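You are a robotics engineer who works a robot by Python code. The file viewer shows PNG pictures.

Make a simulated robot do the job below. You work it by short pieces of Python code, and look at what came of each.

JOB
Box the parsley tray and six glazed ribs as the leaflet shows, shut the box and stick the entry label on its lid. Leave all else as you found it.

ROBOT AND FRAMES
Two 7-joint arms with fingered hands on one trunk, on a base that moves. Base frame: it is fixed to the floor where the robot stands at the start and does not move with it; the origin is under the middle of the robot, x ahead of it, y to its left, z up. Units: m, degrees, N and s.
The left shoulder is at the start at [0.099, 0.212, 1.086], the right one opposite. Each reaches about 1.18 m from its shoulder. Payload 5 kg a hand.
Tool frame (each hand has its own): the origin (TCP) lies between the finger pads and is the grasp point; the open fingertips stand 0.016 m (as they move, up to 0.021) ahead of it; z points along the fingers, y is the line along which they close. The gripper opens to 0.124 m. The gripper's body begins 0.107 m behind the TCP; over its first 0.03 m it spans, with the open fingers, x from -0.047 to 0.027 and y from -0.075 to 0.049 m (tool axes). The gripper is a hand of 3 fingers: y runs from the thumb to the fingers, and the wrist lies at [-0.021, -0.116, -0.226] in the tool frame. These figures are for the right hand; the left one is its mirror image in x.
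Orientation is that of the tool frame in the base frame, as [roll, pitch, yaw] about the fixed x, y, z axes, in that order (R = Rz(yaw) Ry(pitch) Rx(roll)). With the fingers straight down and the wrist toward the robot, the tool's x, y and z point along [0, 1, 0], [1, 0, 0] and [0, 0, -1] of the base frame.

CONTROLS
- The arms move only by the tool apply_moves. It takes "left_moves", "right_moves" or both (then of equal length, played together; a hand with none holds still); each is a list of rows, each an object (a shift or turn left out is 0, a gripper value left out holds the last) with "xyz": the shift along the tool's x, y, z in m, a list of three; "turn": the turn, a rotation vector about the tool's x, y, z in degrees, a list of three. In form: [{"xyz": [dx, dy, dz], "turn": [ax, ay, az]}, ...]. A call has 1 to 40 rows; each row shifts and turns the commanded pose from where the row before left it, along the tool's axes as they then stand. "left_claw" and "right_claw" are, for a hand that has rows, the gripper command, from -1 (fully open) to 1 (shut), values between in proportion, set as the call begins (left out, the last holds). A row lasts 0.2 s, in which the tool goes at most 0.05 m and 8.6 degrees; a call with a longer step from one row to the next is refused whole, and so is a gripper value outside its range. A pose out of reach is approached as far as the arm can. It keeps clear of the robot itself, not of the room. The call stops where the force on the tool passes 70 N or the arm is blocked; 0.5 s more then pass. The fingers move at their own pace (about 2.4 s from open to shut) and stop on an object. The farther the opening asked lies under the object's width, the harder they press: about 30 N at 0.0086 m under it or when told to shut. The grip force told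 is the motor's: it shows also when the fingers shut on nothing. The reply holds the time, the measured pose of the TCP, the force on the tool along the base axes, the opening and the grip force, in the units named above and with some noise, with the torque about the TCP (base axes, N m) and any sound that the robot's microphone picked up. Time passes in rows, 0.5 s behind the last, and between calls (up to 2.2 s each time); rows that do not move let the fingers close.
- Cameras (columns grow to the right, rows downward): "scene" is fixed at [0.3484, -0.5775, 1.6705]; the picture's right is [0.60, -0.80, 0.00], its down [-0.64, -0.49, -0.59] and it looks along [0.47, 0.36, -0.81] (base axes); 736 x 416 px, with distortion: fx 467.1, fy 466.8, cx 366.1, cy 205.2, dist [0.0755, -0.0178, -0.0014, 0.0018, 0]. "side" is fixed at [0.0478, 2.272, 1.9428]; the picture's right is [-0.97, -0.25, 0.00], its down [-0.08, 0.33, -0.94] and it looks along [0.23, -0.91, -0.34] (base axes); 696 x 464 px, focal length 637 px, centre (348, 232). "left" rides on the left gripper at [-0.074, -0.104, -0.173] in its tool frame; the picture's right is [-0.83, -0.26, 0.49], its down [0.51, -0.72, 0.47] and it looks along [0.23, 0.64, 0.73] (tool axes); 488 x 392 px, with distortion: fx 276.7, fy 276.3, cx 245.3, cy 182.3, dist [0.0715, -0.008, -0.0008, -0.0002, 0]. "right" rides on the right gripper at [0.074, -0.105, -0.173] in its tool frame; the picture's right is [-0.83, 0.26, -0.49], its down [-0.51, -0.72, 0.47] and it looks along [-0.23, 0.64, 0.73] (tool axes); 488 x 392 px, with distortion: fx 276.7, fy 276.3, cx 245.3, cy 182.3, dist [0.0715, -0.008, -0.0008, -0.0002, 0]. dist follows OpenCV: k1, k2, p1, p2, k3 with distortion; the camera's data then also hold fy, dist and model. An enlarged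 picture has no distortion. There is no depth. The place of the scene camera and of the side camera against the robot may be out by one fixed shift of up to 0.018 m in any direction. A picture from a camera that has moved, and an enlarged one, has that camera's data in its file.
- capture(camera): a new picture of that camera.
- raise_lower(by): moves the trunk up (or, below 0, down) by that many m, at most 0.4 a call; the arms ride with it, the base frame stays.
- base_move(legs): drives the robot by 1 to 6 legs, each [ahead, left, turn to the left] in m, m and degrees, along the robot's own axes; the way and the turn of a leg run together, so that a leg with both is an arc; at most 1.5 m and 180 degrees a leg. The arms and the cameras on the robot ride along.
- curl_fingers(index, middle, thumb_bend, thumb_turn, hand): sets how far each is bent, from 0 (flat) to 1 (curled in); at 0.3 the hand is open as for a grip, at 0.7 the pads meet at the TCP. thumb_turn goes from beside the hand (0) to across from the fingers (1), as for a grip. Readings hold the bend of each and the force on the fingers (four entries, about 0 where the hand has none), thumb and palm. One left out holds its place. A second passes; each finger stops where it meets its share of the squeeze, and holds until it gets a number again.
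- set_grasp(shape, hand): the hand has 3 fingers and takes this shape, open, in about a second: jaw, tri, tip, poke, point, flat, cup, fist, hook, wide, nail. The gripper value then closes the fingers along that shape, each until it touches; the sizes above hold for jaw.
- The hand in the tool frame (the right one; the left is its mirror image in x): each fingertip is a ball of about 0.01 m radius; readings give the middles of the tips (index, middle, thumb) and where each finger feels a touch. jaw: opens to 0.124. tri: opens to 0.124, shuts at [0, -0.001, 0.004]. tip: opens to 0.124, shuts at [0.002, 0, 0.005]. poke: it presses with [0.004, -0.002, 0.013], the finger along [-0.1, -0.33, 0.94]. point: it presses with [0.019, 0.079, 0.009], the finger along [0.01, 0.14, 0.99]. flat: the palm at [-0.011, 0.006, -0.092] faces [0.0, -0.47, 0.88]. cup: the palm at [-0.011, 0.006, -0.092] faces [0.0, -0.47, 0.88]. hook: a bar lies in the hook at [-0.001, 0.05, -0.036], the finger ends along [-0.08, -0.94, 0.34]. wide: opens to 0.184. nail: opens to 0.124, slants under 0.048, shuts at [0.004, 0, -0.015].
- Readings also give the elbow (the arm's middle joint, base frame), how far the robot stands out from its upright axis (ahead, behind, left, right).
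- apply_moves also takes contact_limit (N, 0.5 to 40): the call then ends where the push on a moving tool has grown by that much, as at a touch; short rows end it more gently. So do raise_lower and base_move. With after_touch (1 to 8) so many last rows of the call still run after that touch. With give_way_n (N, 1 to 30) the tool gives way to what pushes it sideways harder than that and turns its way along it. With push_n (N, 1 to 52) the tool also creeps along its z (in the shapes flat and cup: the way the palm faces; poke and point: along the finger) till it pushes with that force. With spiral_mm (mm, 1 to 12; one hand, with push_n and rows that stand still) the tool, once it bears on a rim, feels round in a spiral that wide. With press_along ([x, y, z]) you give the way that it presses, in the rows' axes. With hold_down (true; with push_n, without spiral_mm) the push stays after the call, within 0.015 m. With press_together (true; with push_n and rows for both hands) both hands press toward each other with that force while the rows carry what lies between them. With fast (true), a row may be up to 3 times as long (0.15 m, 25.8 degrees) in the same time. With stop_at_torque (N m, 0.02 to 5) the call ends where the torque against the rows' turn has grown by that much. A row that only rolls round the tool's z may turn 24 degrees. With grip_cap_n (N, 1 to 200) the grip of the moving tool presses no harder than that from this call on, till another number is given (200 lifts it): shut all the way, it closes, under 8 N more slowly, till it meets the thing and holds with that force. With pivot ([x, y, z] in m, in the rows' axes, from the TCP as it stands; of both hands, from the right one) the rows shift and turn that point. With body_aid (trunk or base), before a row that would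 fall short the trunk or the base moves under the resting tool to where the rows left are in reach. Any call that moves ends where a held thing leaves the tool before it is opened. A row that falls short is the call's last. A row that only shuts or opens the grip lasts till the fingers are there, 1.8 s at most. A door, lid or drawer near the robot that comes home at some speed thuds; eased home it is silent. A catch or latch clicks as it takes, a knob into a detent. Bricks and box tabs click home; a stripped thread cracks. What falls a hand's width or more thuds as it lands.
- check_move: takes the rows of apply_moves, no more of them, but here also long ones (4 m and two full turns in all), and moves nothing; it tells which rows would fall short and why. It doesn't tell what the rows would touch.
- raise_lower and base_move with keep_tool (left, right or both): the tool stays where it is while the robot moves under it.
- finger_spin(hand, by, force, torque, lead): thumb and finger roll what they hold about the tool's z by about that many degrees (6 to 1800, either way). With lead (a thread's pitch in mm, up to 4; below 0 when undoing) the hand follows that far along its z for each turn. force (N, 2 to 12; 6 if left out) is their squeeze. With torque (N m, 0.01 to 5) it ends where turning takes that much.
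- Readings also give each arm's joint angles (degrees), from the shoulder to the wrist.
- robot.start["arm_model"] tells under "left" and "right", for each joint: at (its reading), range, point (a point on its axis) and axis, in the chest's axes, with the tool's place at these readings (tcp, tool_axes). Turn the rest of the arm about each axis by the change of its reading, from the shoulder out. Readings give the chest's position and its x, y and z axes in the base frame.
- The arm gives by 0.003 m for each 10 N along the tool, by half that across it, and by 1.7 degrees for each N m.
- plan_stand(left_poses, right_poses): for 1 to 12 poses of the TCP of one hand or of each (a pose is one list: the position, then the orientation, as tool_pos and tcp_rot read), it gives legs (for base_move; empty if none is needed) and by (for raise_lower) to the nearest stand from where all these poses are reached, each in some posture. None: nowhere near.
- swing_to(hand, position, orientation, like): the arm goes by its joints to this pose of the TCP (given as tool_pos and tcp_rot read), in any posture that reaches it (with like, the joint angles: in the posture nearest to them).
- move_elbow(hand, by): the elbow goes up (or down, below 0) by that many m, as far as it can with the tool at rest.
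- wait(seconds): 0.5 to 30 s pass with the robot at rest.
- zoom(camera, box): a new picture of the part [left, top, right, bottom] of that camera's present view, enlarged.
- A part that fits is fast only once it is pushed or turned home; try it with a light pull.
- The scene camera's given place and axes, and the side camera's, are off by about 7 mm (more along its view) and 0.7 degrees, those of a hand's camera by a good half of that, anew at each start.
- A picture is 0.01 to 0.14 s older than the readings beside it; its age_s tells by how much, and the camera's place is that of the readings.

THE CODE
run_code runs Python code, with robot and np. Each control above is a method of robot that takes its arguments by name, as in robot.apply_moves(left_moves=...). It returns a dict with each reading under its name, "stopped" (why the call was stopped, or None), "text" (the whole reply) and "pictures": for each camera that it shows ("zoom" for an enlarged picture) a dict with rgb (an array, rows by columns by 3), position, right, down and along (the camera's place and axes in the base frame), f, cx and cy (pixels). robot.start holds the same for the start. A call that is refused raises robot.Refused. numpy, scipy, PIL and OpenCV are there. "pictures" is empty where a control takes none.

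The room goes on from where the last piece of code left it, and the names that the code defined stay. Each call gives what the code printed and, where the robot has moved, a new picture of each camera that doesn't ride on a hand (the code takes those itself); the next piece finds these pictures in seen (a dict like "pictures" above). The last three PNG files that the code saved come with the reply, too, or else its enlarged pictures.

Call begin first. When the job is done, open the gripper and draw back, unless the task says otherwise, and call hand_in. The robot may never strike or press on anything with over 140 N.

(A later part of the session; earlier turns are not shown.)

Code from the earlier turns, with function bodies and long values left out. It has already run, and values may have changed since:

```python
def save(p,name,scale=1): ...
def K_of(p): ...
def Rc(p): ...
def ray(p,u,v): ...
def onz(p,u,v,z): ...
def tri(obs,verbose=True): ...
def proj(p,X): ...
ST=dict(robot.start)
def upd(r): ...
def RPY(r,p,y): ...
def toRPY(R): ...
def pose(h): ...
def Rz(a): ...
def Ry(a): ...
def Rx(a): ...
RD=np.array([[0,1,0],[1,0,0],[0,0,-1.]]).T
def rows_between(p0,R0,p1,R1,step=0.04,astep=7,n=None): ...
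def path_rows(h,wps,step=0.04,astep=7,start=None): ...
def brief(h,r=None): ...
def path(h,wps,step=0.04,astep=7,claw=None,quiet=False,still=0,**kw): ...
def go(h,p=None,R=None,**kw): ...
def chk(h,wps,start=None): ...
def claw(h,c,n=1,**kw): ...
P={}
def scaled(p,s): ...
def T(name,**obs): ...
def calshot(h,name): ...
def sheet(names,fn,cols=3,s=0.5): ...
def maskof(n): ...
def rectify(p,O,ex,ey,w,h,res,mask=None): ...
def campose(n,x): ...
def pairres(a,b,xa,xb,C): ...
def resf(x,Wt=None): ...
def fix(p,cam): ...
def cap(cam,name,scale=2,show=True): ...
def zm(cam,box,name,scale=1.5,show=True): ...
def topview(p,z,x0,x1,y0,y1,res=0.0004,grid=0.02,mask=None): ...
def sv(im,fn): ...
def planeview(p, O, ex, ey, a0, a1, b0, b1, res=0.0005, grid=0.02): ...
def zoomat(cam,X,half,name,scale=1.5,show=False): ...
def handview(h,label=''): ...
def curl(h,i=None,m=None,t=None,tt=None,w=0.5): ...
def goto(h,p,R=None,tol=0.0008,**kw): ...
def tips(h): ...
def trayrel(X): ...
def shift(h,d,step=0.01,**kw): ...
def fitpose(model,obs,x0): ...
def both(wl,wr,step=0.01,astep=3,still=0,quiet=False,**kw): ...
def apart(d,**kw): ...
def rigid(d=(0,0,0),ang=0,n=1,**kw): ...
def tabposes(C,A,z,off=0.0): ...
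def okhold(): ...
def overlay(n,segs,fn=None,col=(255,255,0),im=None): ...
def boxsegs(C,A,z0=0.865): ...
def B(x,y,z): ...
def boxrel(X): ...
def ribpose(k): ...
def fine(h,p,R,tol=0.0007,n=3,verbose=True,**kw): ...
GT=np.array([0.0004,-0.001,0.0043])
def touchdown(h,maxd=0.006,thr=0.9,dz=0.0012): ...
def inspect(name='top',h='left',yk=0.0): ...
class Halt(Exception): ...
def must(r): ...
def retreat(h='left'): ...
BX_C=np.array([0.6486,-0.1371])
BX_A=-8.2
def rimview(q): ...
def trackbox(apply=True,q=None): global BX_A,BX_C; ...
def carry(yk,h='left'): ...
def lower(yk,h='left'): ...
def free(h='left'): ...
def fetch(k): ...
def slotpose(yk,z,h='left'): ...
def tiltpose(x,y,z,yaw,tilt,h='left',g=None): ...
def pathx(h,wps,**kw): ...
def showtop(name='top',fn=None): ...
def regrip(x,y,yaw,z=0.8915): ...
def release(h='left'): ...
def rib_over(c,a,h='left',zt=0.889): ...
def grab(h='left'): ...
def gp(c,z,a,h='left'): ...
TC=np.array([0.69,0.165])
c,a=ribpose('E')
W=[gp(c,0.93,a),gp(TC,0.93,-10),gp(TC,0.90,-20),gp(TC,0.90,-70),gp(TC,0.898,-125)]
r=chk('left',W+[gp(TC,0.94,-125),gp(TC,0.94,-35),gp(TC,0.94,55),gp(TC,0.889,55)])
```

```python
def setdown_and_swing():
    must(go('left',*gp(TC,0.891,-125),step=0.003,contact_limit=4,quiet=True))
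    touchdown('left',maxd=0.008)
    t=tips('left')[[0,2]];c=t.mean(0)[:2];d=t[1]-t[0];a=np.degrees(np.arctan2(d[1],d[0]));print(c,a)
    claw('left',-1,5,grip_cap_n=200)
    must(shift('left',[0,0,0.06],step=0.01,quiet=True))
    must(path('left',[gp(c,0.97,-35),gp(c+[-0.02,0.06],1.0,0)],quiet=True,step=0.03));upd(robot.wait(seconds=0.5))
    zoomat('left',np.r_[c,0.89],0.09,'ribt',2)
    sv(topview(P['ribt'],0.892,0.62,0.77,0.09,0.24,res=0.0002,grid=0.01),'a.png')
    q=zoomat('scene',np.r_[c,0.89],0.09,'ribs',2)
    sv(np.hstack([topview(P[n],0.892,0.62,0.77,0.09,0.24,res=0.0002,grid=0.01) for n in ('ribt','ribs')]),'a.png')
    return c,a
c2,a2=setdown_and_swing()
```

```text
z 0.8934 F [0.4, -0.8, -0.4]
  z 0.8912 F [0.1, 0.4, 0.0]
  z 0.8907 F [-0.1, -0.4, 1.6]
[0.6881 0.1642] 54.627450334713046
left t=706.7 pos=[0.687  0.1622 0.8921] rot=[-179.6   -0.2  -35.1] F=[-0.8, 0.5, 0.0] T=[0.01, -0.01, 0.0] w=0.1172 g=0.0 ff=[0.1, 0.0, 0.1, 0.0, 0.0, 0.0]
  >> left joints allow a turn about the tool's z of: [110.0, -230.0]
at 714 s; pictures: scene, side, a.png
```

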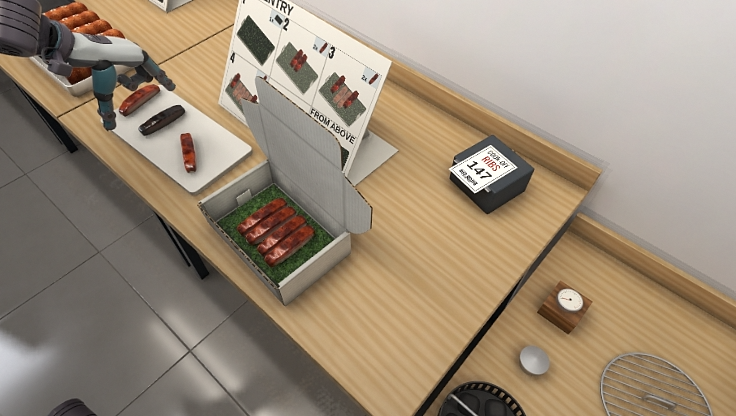

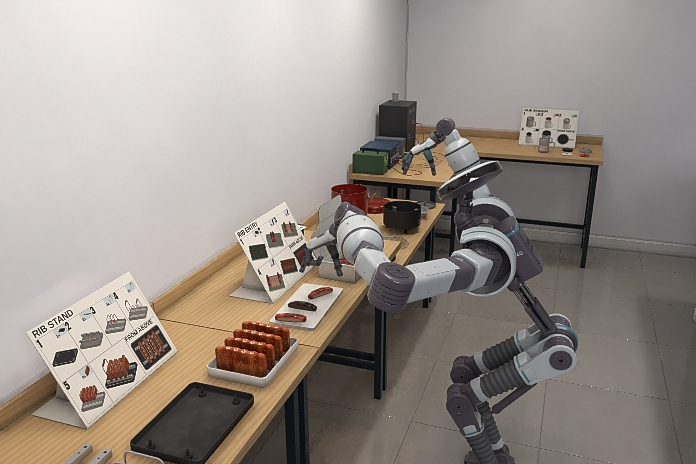

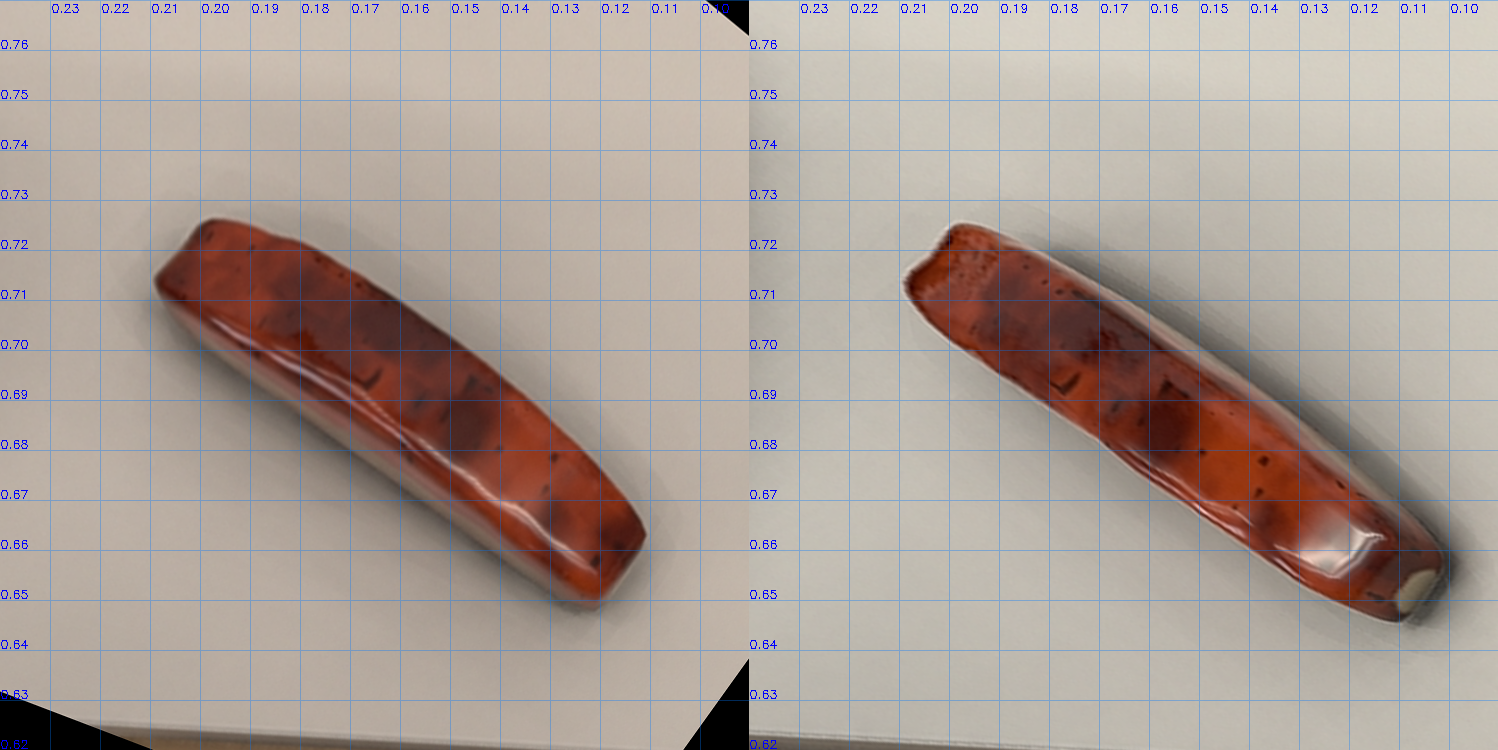

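```python
def boxview(fn='c.png'):
    q=zm('scene',[175,140,405,310],'trk',2,False)
    sv(planeview(q,B(0,0,0.936),Rz(BX_A)@[0,-1,0],Rz(BX_A)@[-1,0,0],-0.14,0.14,-0.095,0.095,res=0.0002,grid=0.01),fn)
boxview()
rib_over([0.6877,0.1597],54.1);grab()
cap('left','b');zoomat('side',[0.69,0.16,0.91],0.07,'a',1.5,True)
```

```text
fine left err mm [ 0.9 -1.3 -0.5] F [-0.7, 0.1, -0.3] ff [0.0, 0.1, 0.0, 0.1, 0.1, 0.0]
tips rel rib [[ 0.0707 -0.0007  0.8889]
 [-0.0719 -0.0002  0.89  ]] [0.3, 0.0, -0.3]
left t=727.7 pos=[0.687  0.1607 0.894 ] rot=[179.7   0.  144.2] F=[0.4, 0.0, 2.8] T=[0.14, -0.07, -0.03] w=0.1089 g=7.6 ff=[9.7, 0.1, 0.0, 0.1, 8.2, 0.1]
  >> left joints allow a turn about the tool's z of: [290.0, -50.0]
grip z [0.8883 0.8899] [9.8, 0.0, 0.1, 0.1, 8.4, 0.0]
at 730 s; pictures: scene, side, c.png, b.png, a.png
```

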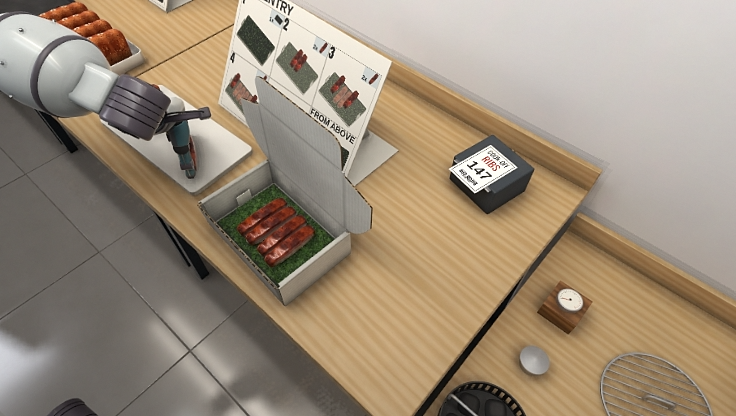

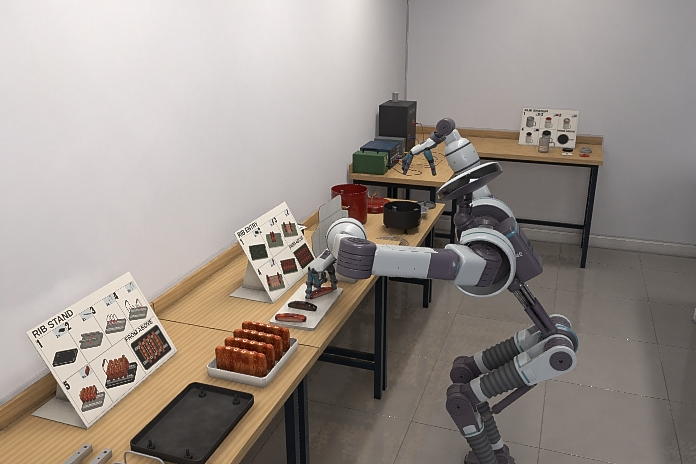

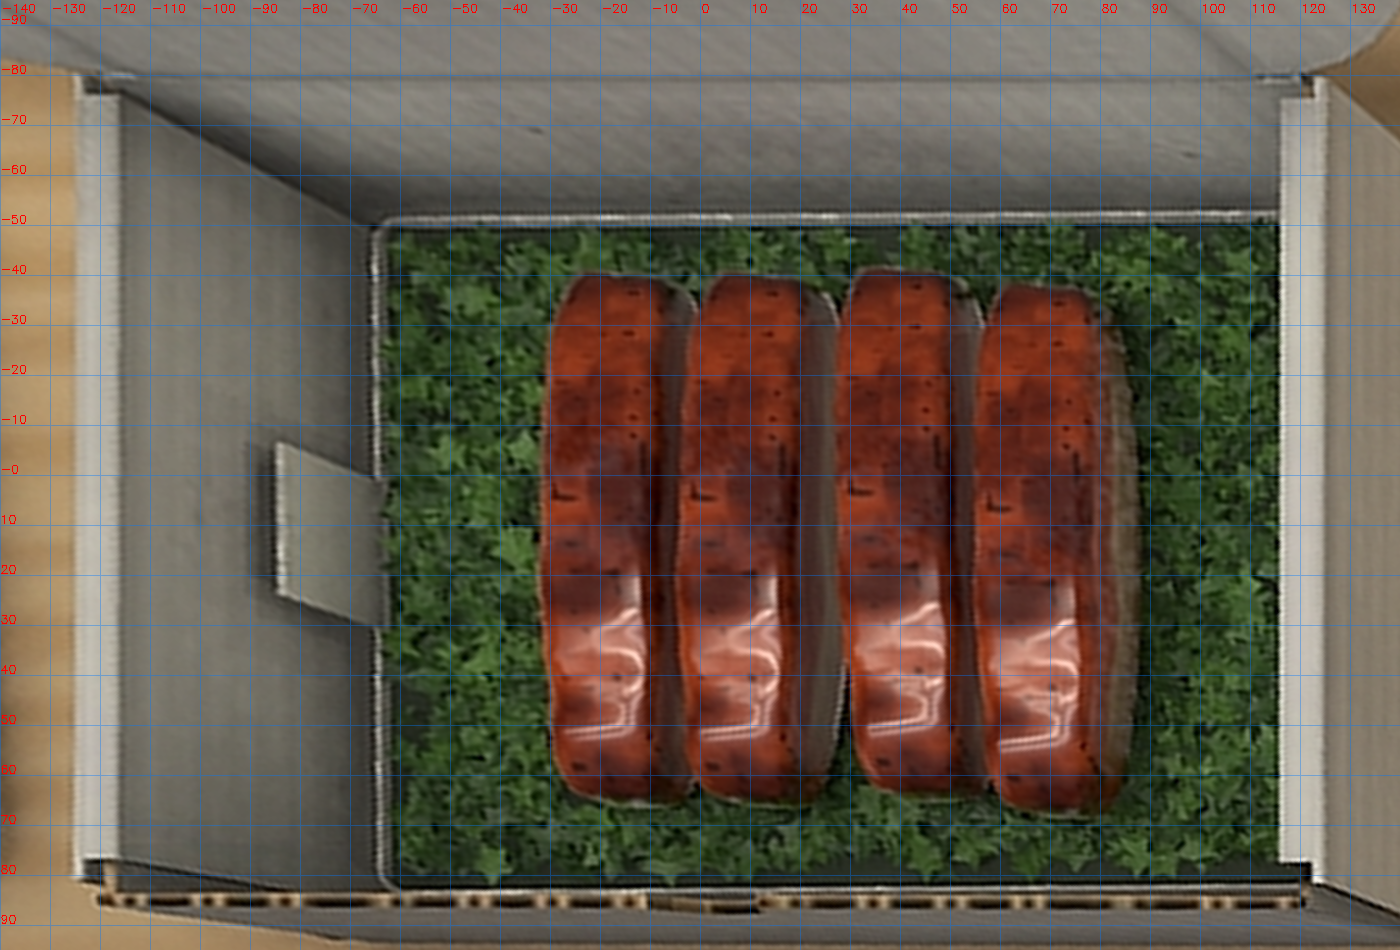

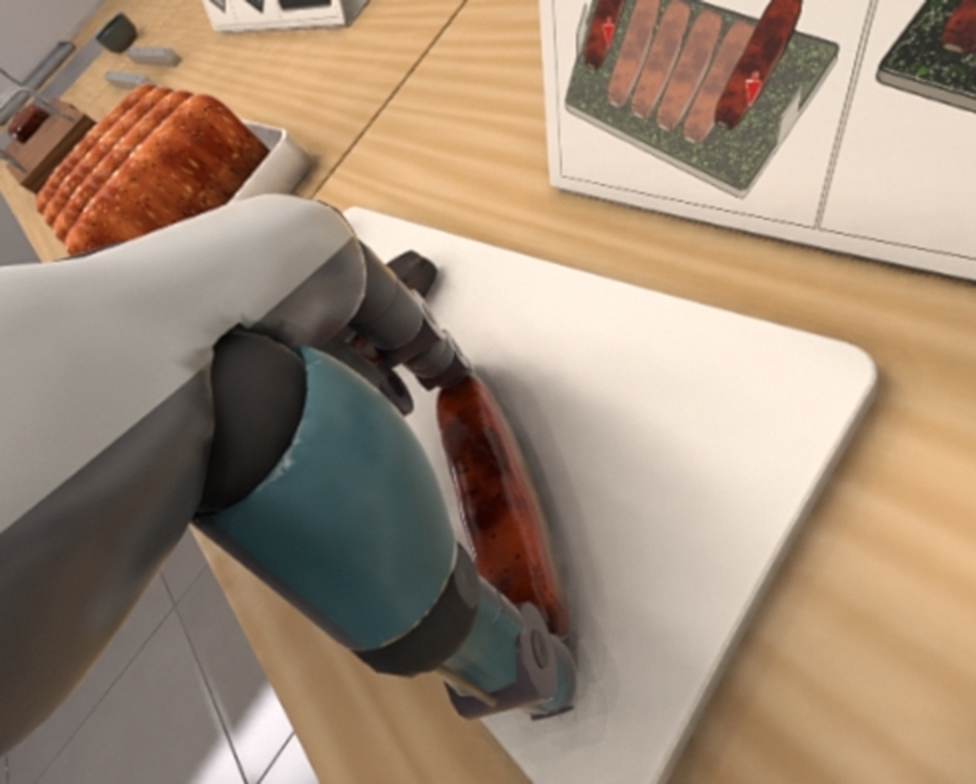

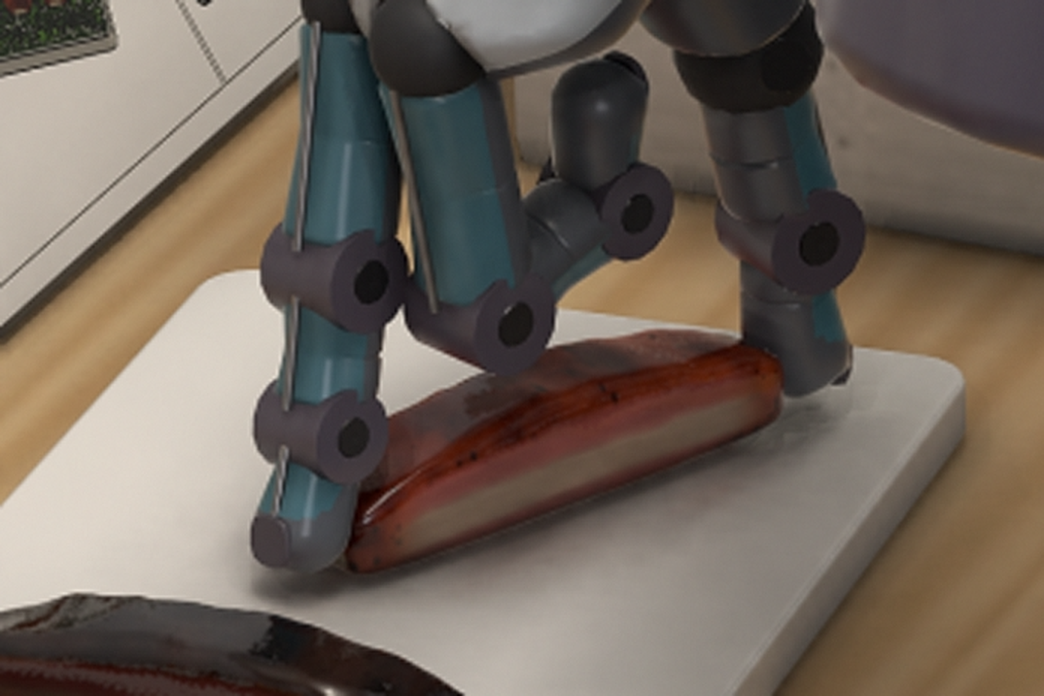

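```python
XOFF=0.0008
def carry(yk,h='left'):
    p,R=pose(h);g=tips(h)[[0,2]].mean(0);a=BX_A+0.3
    must(path(h,[gp(g[:2],0.903,np.degrees(np.arctan2(R[1,1],R[0,1]))),gp([0.67,0.14],0.903,a)],step=0.005,astep=4,quiet=True))
    ps,Rs=slotpose(yk,0.963)
    must(path(h,[gp([0.655,0.09],0.963,a),(slotpose(0.08,0.963)[0]+Rz(BX_A)@[-0.012,0,0],Rs),(ps+Rz(BX_A)@[-0.008,0,0],Rs)],step=0.012,quiet=True))
    ps,Rs=slotpose(yk,0.953);must(fine(h,ps,Rs,step=0.005,n=2));print(boxrel(tips(h)[[0,2]]),ST[h+'_fingertips'],ST[h+'_finger forces'])
def lower(yk,h='left'):
    must(go(h,*slotpose(yk,0.915),step=0.006,contact_limit=4,quiet=True))
    must(fine(h,*slotpose(yk,0.912),contact_limit=4,n=2,tol=0.001))
    must(go(h,*slotpose(yk,0.897),step=0.003,contact_limit=4,quiet=True));print(boxrel(tips(h)[[0,2]]))
carry(-0.077);lower(-0.077)
cap('left','b');zoomat('scene',B(0,-0.04,0.9),0.1,'a',1.5,True)
sv(planeview(P['b'],B(0,0,0.936),Rz(BX_A)@[0,-1,0],Rz(BX_A)@[-1,0,0],-0.0,0.14,-0.095,0.095,res=0.0003,grid=0.01),'c.png')
```

```text
fine left err mm [ 0.4  1.1 -0.3] F [0.2, 0.2, -0.1] ff [7.5, 0.1, 0.1, 0.1, 7.8, 0.0]
[[ 0.064  -0.0763  0.9523]
 [-0.062  -0.0767  0.9531]] [[-0.0002, 0.0643, 0.0044], [0.0127, -0.0023, -0.0714], [0.0006, -0.0617, 0.0036]] [7.5, 0.1, 0.1, 0.1, 7.8, 0.0]
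fine left err mm [ 0.9 -1.1 -2.1] F [0.0, 0.5, -0.2] ff [7.6, 0.0, 0.0, 0.1, 7.7, 0.0]
[[ 0.0634 -0.0763  0.8967]
 [-0.0626 -0.0765  0.8975]]
at 752 s; pictures: scene, side, b.png, a.png, c.png
```

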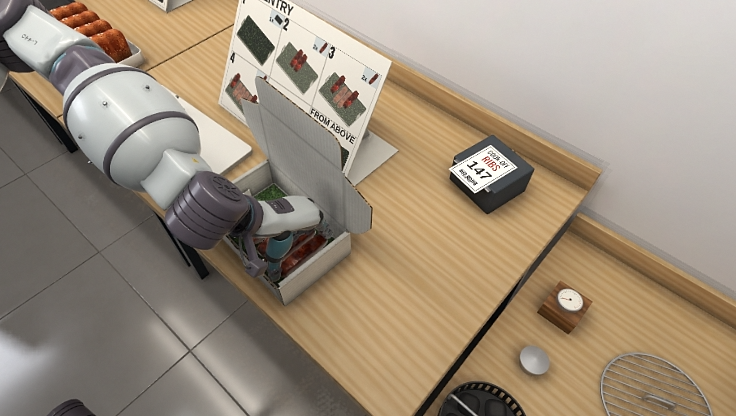

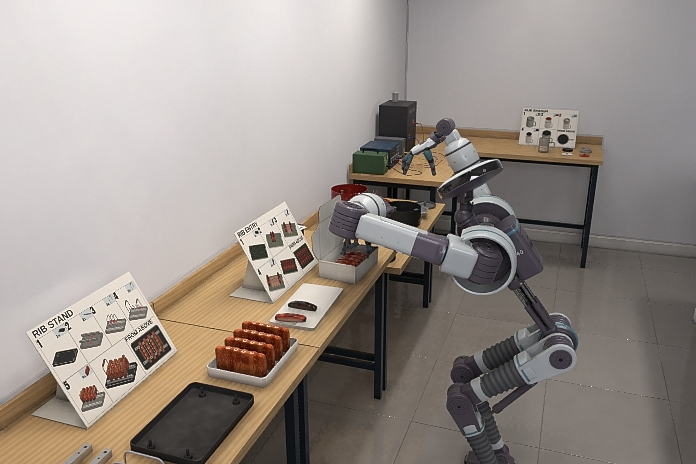

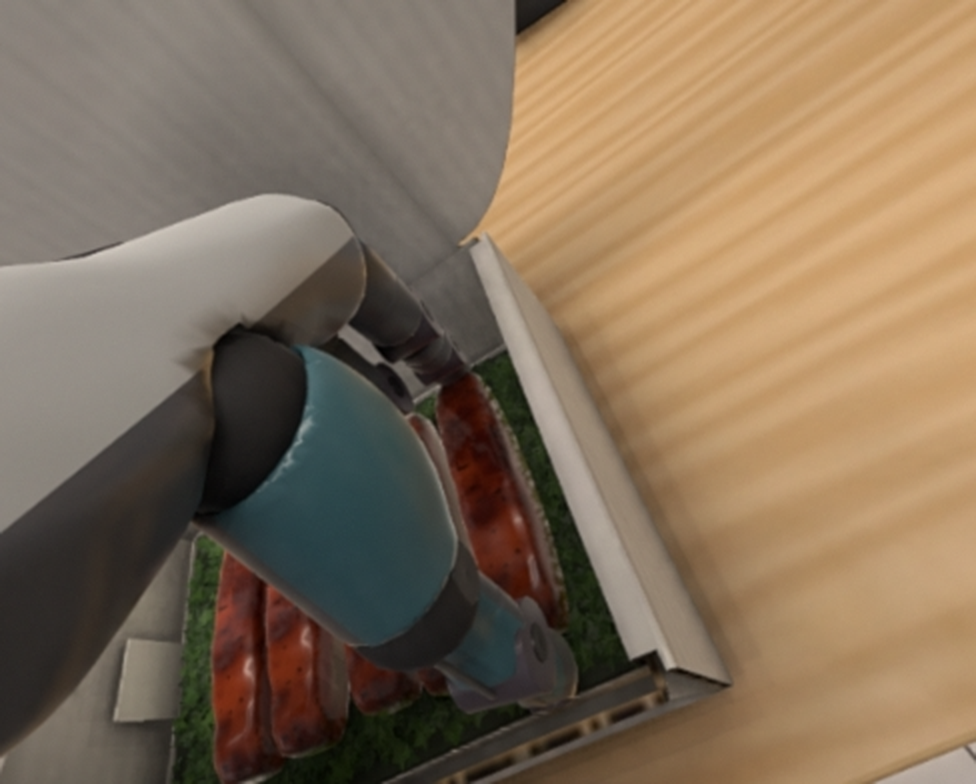

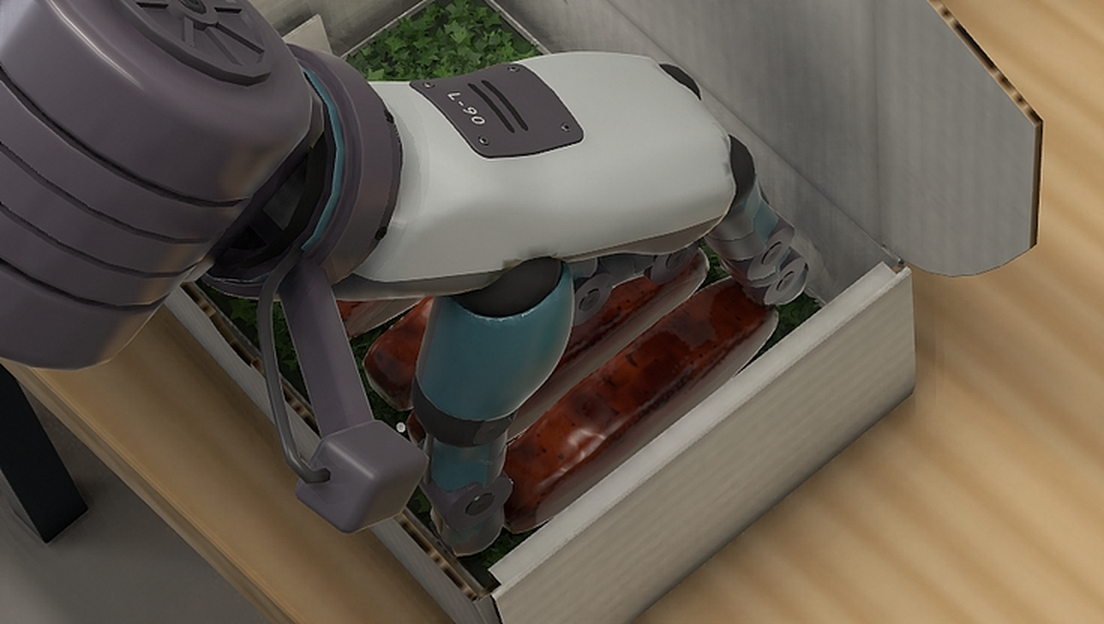

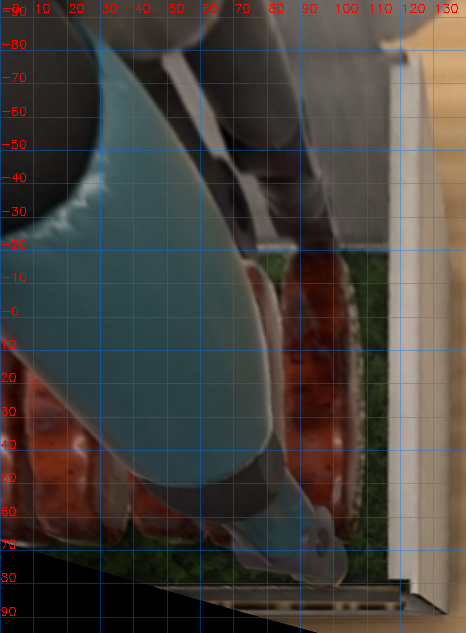

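```python
shift('left',Rz(BX_A)@[0,-0.0012,-0.002],step=0.002,quiet=True)
touchdown('left',maxd=0.008);print(boxrel(tips('left')[[0,2]]))
sp_=release()
assert sp_>0.1325
retreat();inspect(yk=0.0);showtop()
```

```text
z 0.898 F [-0.3, -0.4, 0.5]
  z 0.8976 F [0.2, 0.1, 1.0]
[[ 0.0636 -0.0776  0.8934]
 [-0.0624 -0.0778  0.8938]]
left t=758.4 pos=[ 0.6361 -0.2144  0.8959] rot=[-180.    0.   81.] F=[0.8, -0.1, 0.0] T=[0.01, -0.04, 0.0] w=0.111 g=0.1 ff=[1.6, 0.1, 0.0, 0.1, 1.1, 0.0]
  >> left joints allow a turn about the tool's z of: [240.0, -120.0]
span 0.12919999999999998 [[ 0.0626 -0.0794  0.8909]
 [-0.0666 -0.0795  0.8924]] [0.1, 0.0, 0.0, 0.1, 0.2, 0.0]
Traceback (most recent call last):
  File "code84", line 5, in <module>
    assert sp_>0.1325
           ^^^^^^^^^^
AssertionError
at 760 s; pictures: scene, side
```

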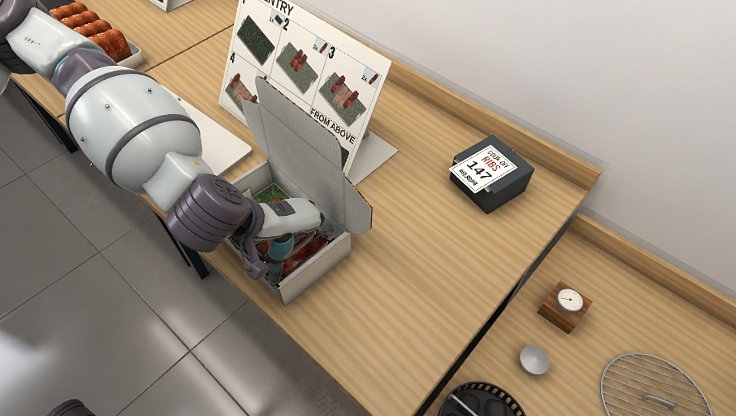

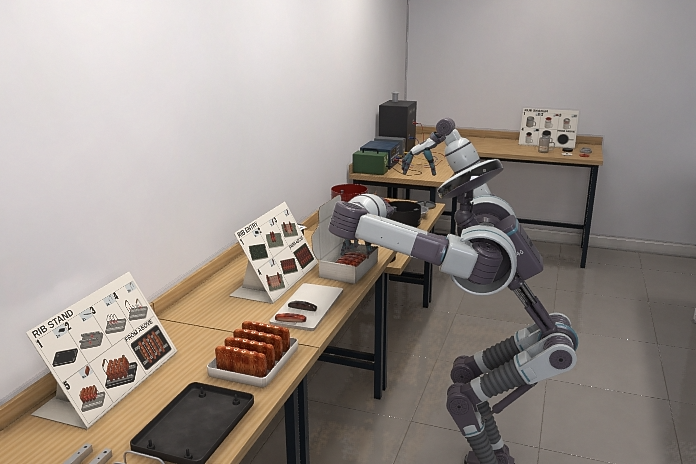

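```python
shift('left',Rz(BX_A)@[0.003,0.001,0],step=0.0015,still=2);print(boxrel(tips('left')[[0,2]]))
claw('left',-0.92,4);upd(robot.wait(seconds=1.2));t=np.array(ST['left_fingertips']);print('span',t[0,1]-t[2,1],boxrel(tips('left')[[0,2]]),ST['left_finger forces'])
assert t[0,1]-t[2,1]>0.1315
retreat();inspect(yk=0.0);showtop()
```

```text
left t=763.0 pos=[ 0.6395 -0.2151  0.8978] rot=[-180.    0.   81.] F=[0.3, 0.7, 0.6] T=[0.03, -0.02, -0.01] w=0.1126 g=0.0 ff=[0.1, 0.1, 0.1, 0.0, 0.0, 0.0]
  >> left joints allow a turn about the tool's z of: [240.0, -120.0]
[[ 0.0675 -0.0793  0.8925]
 [-0.0669 -0.0798  0.8951]]
left t=768.9 pos=[ 0.6395 -0.215   0.8978] rot=[-180.    0.   81.] F=[-0.1, 0.5, -0.4] T=[0.04, 0.04, -0.01] w=0.1129 g=0.1 ff=[0.1, 0.0, 0.0, 0.0, 0.0, 0.0]
  >> left joints allow a turn about the tool's z of: [240.0, -120.0]
span 0.1361 [[ 0.0675 -0.0792  0.8925]
 [-0.0686 -0.0794  0.8951]] [0.1, 0.0, 0.0, 0.0, 0.0, 0.0]
at 779 s; pictures: scene, side, top.png
```

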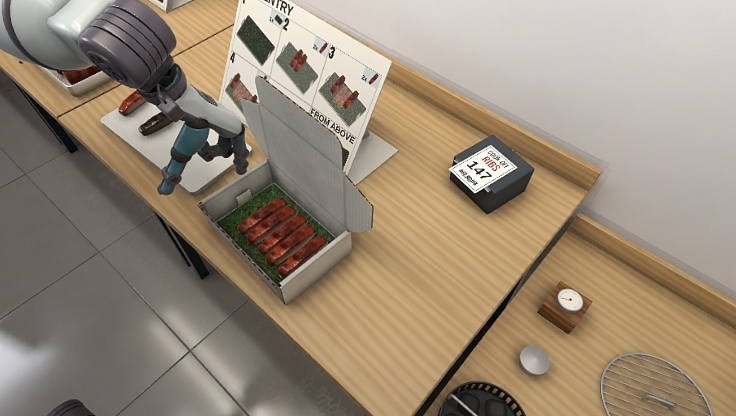

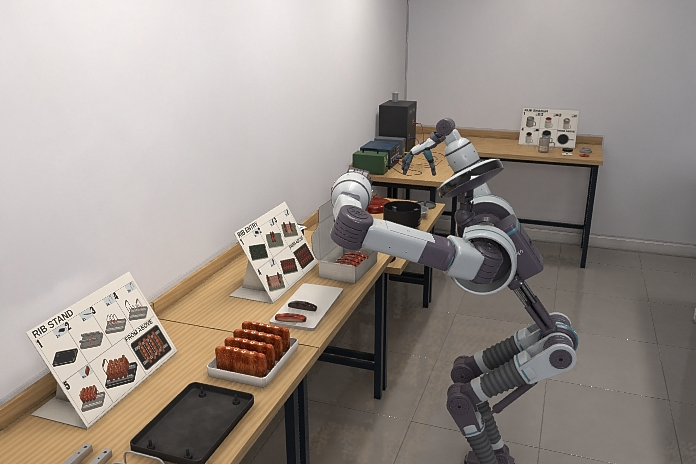

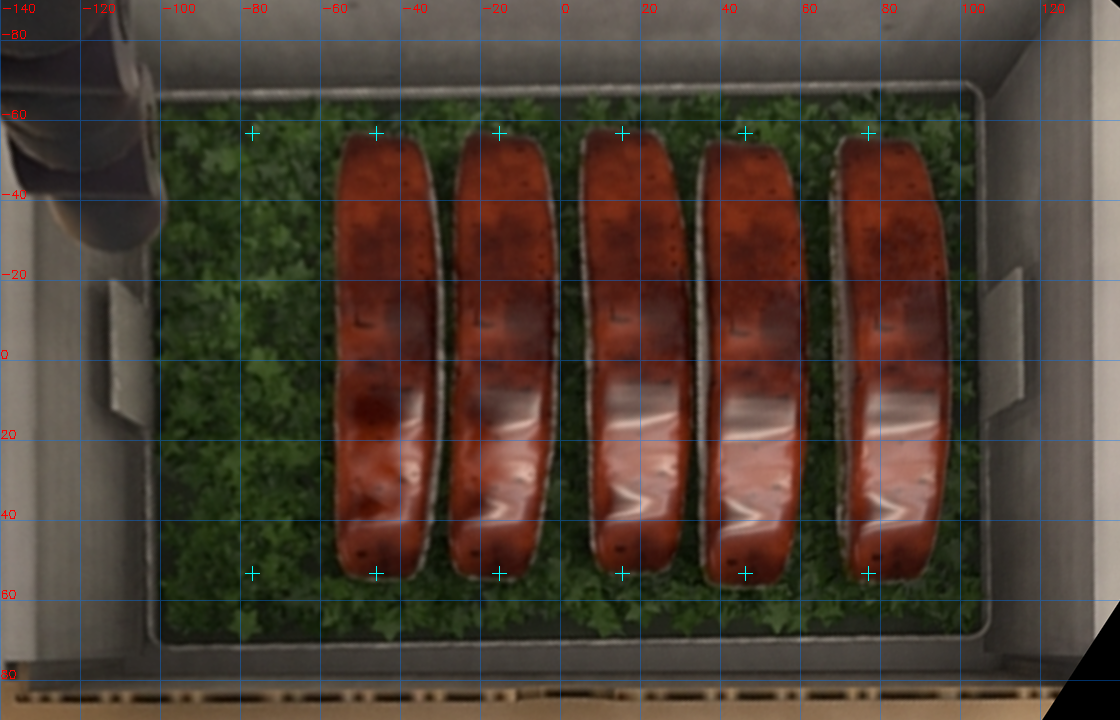

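```python
upd(robot.set_grasp(shape='tip',hand='left'))
must(go('left',[0.62,0.16,1.04],RD,quiet=True))
c,a=ribpose('F');rib_over(c,a);grab()
cap('left','b')
W=[gp(c,0.93,a),gp(TC,0.93,-10),gp(TC,0.90,-20),gp(TC,0.90,-70),gp(TC,0.898,-125)]
must(path('left',W[:1],step=0.006,quiet=True))
must(path('left',W[1:],step=0.012,astep=4))
c2,a2=setdown_and_swing();boxview()
```

```text
fine left err mm [-0.6 -0.7 -0.6] F [-0.4, -0.1, 0.6] ff [0.0, 0.1, 0.0, 0.1, 0.0, 0.0]
tips rel rib [[ 0.0723 -0.0014  0.8889]
 [-0.0724  0.0004  0.889 ]] [0.0, -0.4, -0.3]
left t=792.3 pos=[0.7337 0.378  0.8908] rot=[180.    0.   96.1] F=[-0.1, -0.5, 0.3] T=[0.0, 0.0, -0.01] w=0.1093 g=8.1 ff=[6.9, 0.0, 0.0, 0.0, 6.7, 0.0]
  >> left joints allow a turn about the tool's z of: [210.0, -130.0]
grip z [0.8859 0.8871] [6.8, 0.0, 0.1, 0.0, 6.8, 0.0]
left t=806.9 pos=[0.69   0.1607 0.9056] rot=[179.9   0.4 -35. ] F=[-0.2, -0.1, 0.5] T=[-0.03, 0.03, -0.01] w=0.1091 g=8.2 ff=[6.4, 0.1, 0.1, 0.0, 6.1, 0.0]
  >> left joints allow a turn about the tool's z of: [110.0, -230.0]
  z 0.8929 F [-0.4, 0.3, -0.7]
  z 0.8915 F [-0.1, 0.0, 0.8]
  z 0.8913 F [-0.7, -0.2, 2.2]
[0.6898 0.1653] 55.329565663118764
left t=817.9 pos=[0.6868 0.1628 0.8903] rot=[-179.9   -0.1  -34.9] F=[-0.7, 0.5, 0.2] T=[0.01, 0.04, 0.02] w=0.1132 g=0.0 ff=[0.1, 0.0, 0.0, 0.1, 0.0, 0.0]
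  >> left joints allow a turn about the tool's z of: [110.0, -230.0]
at 827 s; pictures: scene, side, b.png, a.png, c.png
```

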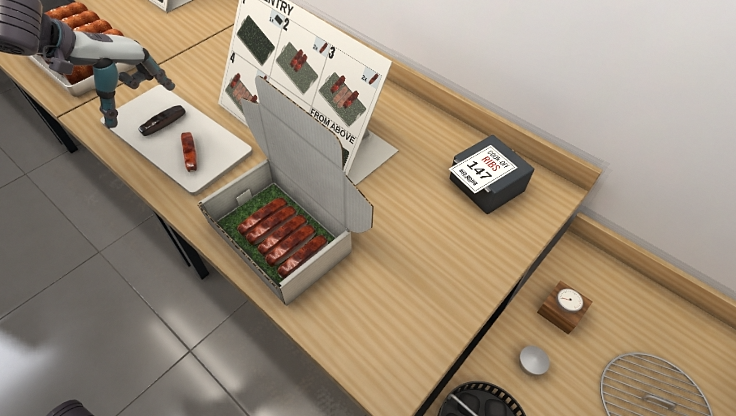

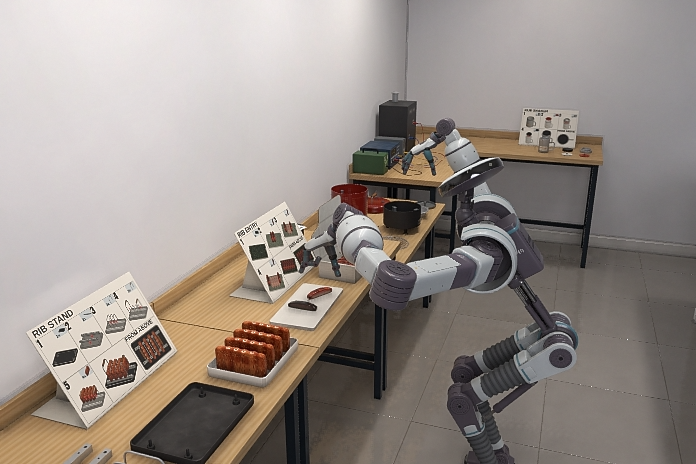

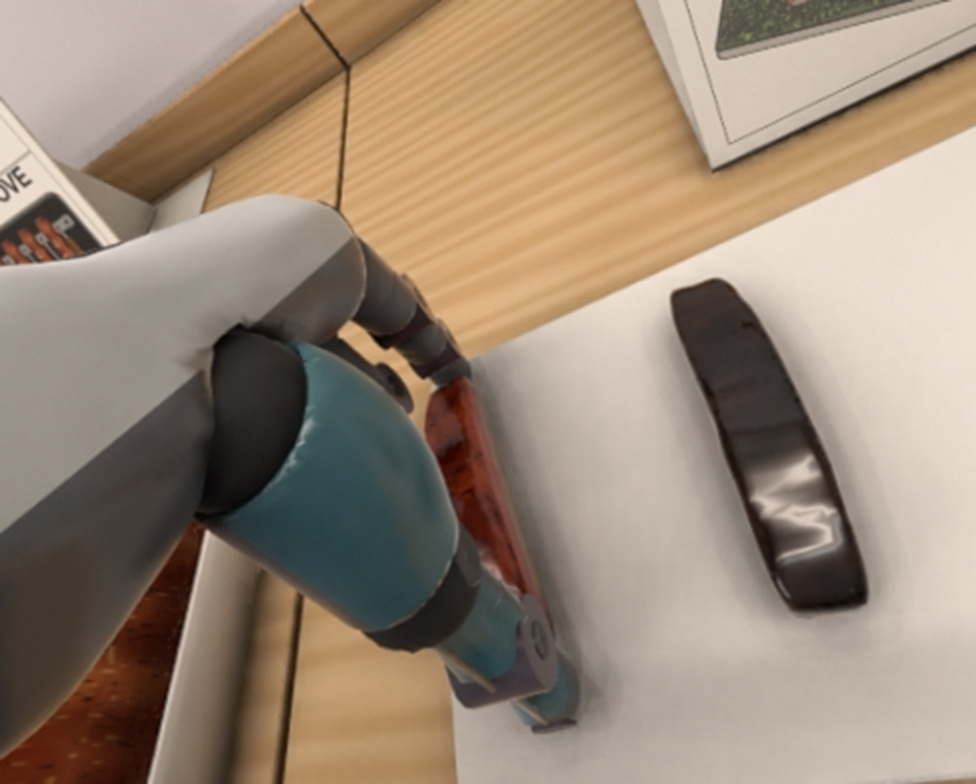

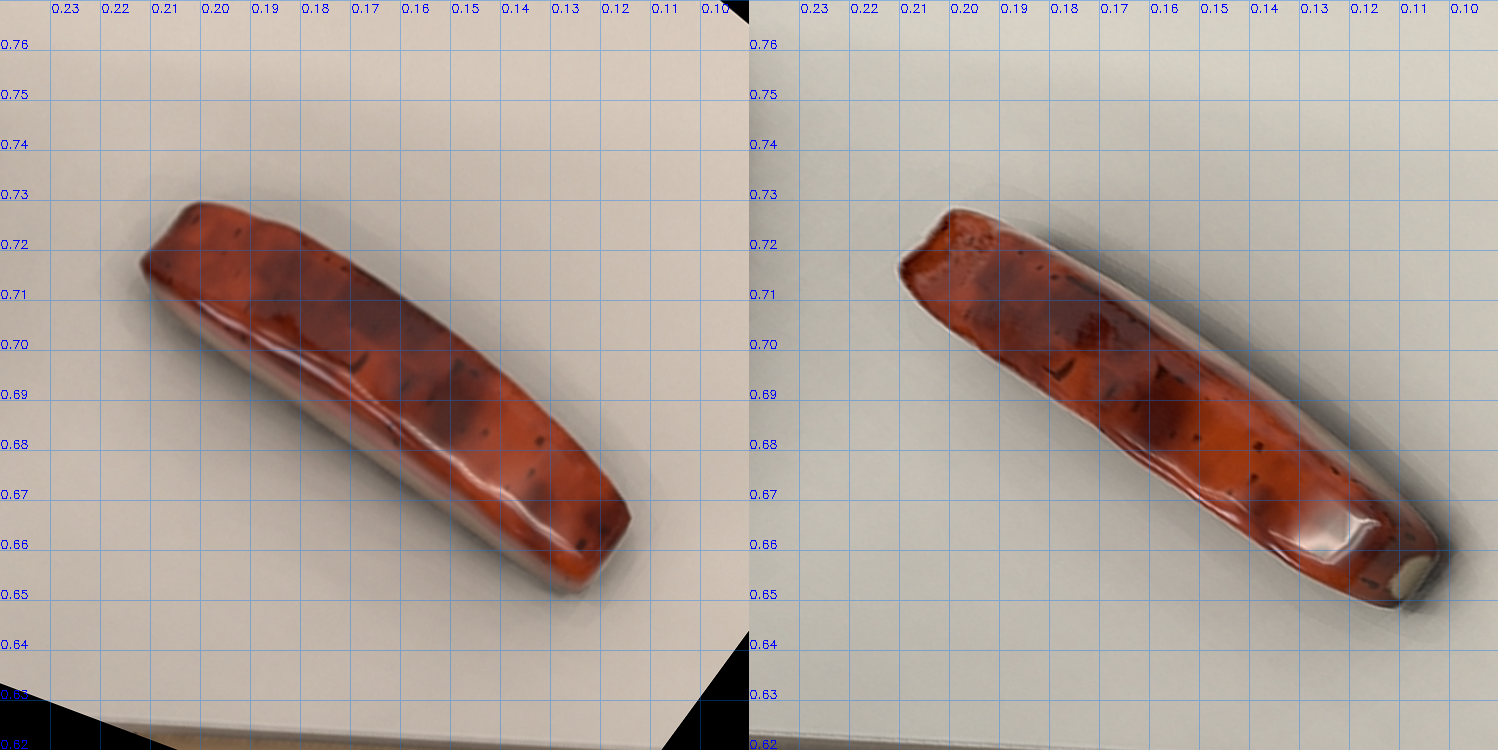

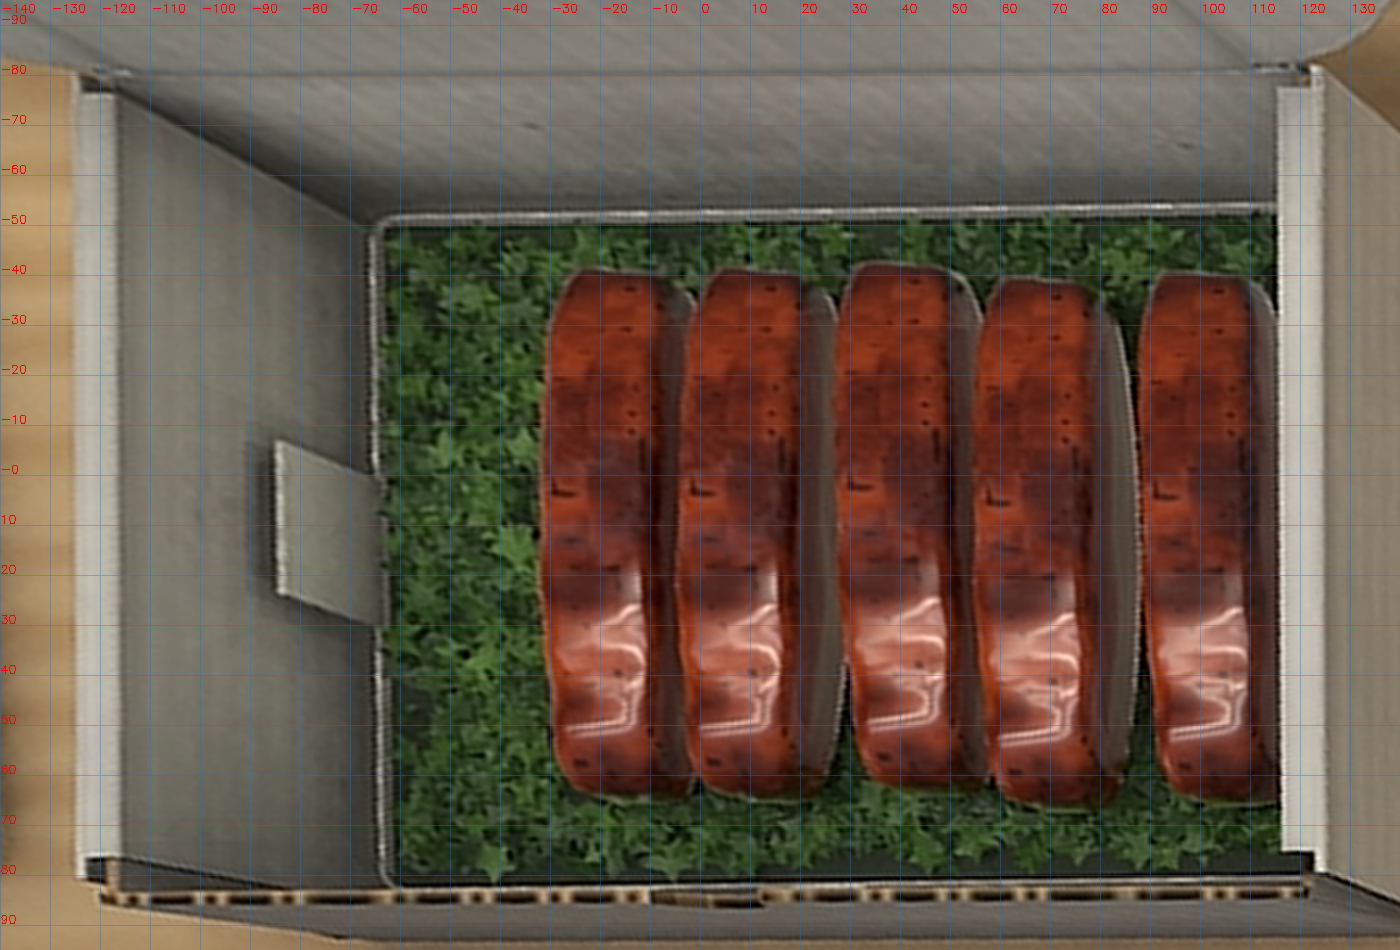

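```python
BX_C=BX_C+(Rz(BX_A)@[0.0013,0,0])[:2];BX_A+=0.42
rib_over([0.6907,0.1617],54.1);grab()
cap('left','c')
carry(0.077);lower(0.077)
cap('left','b');zoomat('scene',B(0,0.04,0.9),0.1,'a',1.5,True)
```

```text
fine left err mm [ 0.1  1.6 -0.8] F [-1.3, 0.0, 0.3] ff [0.1, 0.0, 0.0, 0.1, 0.0, 0.1]
tips rel rib [[ 0.0713 -0.0006  0.889 ]
 [-0.0719 -0.0009  0.8902]] [0.7, -0.4, -0.8]
left t=841.4 pos=[0.6902 0.1606 0.891 ] rot=[-179.9    0.1  144. ] F=[-0.5, 0.3, 1.4] T=[-0.01, -0.03, 0.0] w=0.1067 g=8.3 ff=[7.8, 0.0, 0.0, 0.1, 8.0, 0.0]
  >> left joints allow a turn about the tool's z of: [290.0, -50.0]
grip z [0.8848 0.8867] [8.0, 0.0, 0.0, 0.0, 8.0, 0.0]
fine left err mm [-1.4  0.2 -1.6] F [0.6, 0.3, -1.0] ff [7.6, 0.0, 0.0, 0.1, 8.0, 0.0]
[[ 0.0626  0.0763  0.951 ]
 [-0.0639  0.0761  0.9518]] [[0.0, 0.0614, 0.0053], [0.0126, -0.0036, -0.0714], [0.0001, -0.0651, 0.0043]] [7.6, 0.0, 0.0, 0.1, 8.0, 0.0]
fine left err mm [ 1.6 -0.   1.1] F [0.7, 0.0, -0.8] ff [7.6, 0.0, 0.0, 0.0, 8.0, 0.0]
[[ 0.064   0.0775  0.8946]
 [-0.0625  0.0769  0.8962]]
at 861 s; pictures: scene, side, c.png, b.png, a.png
```

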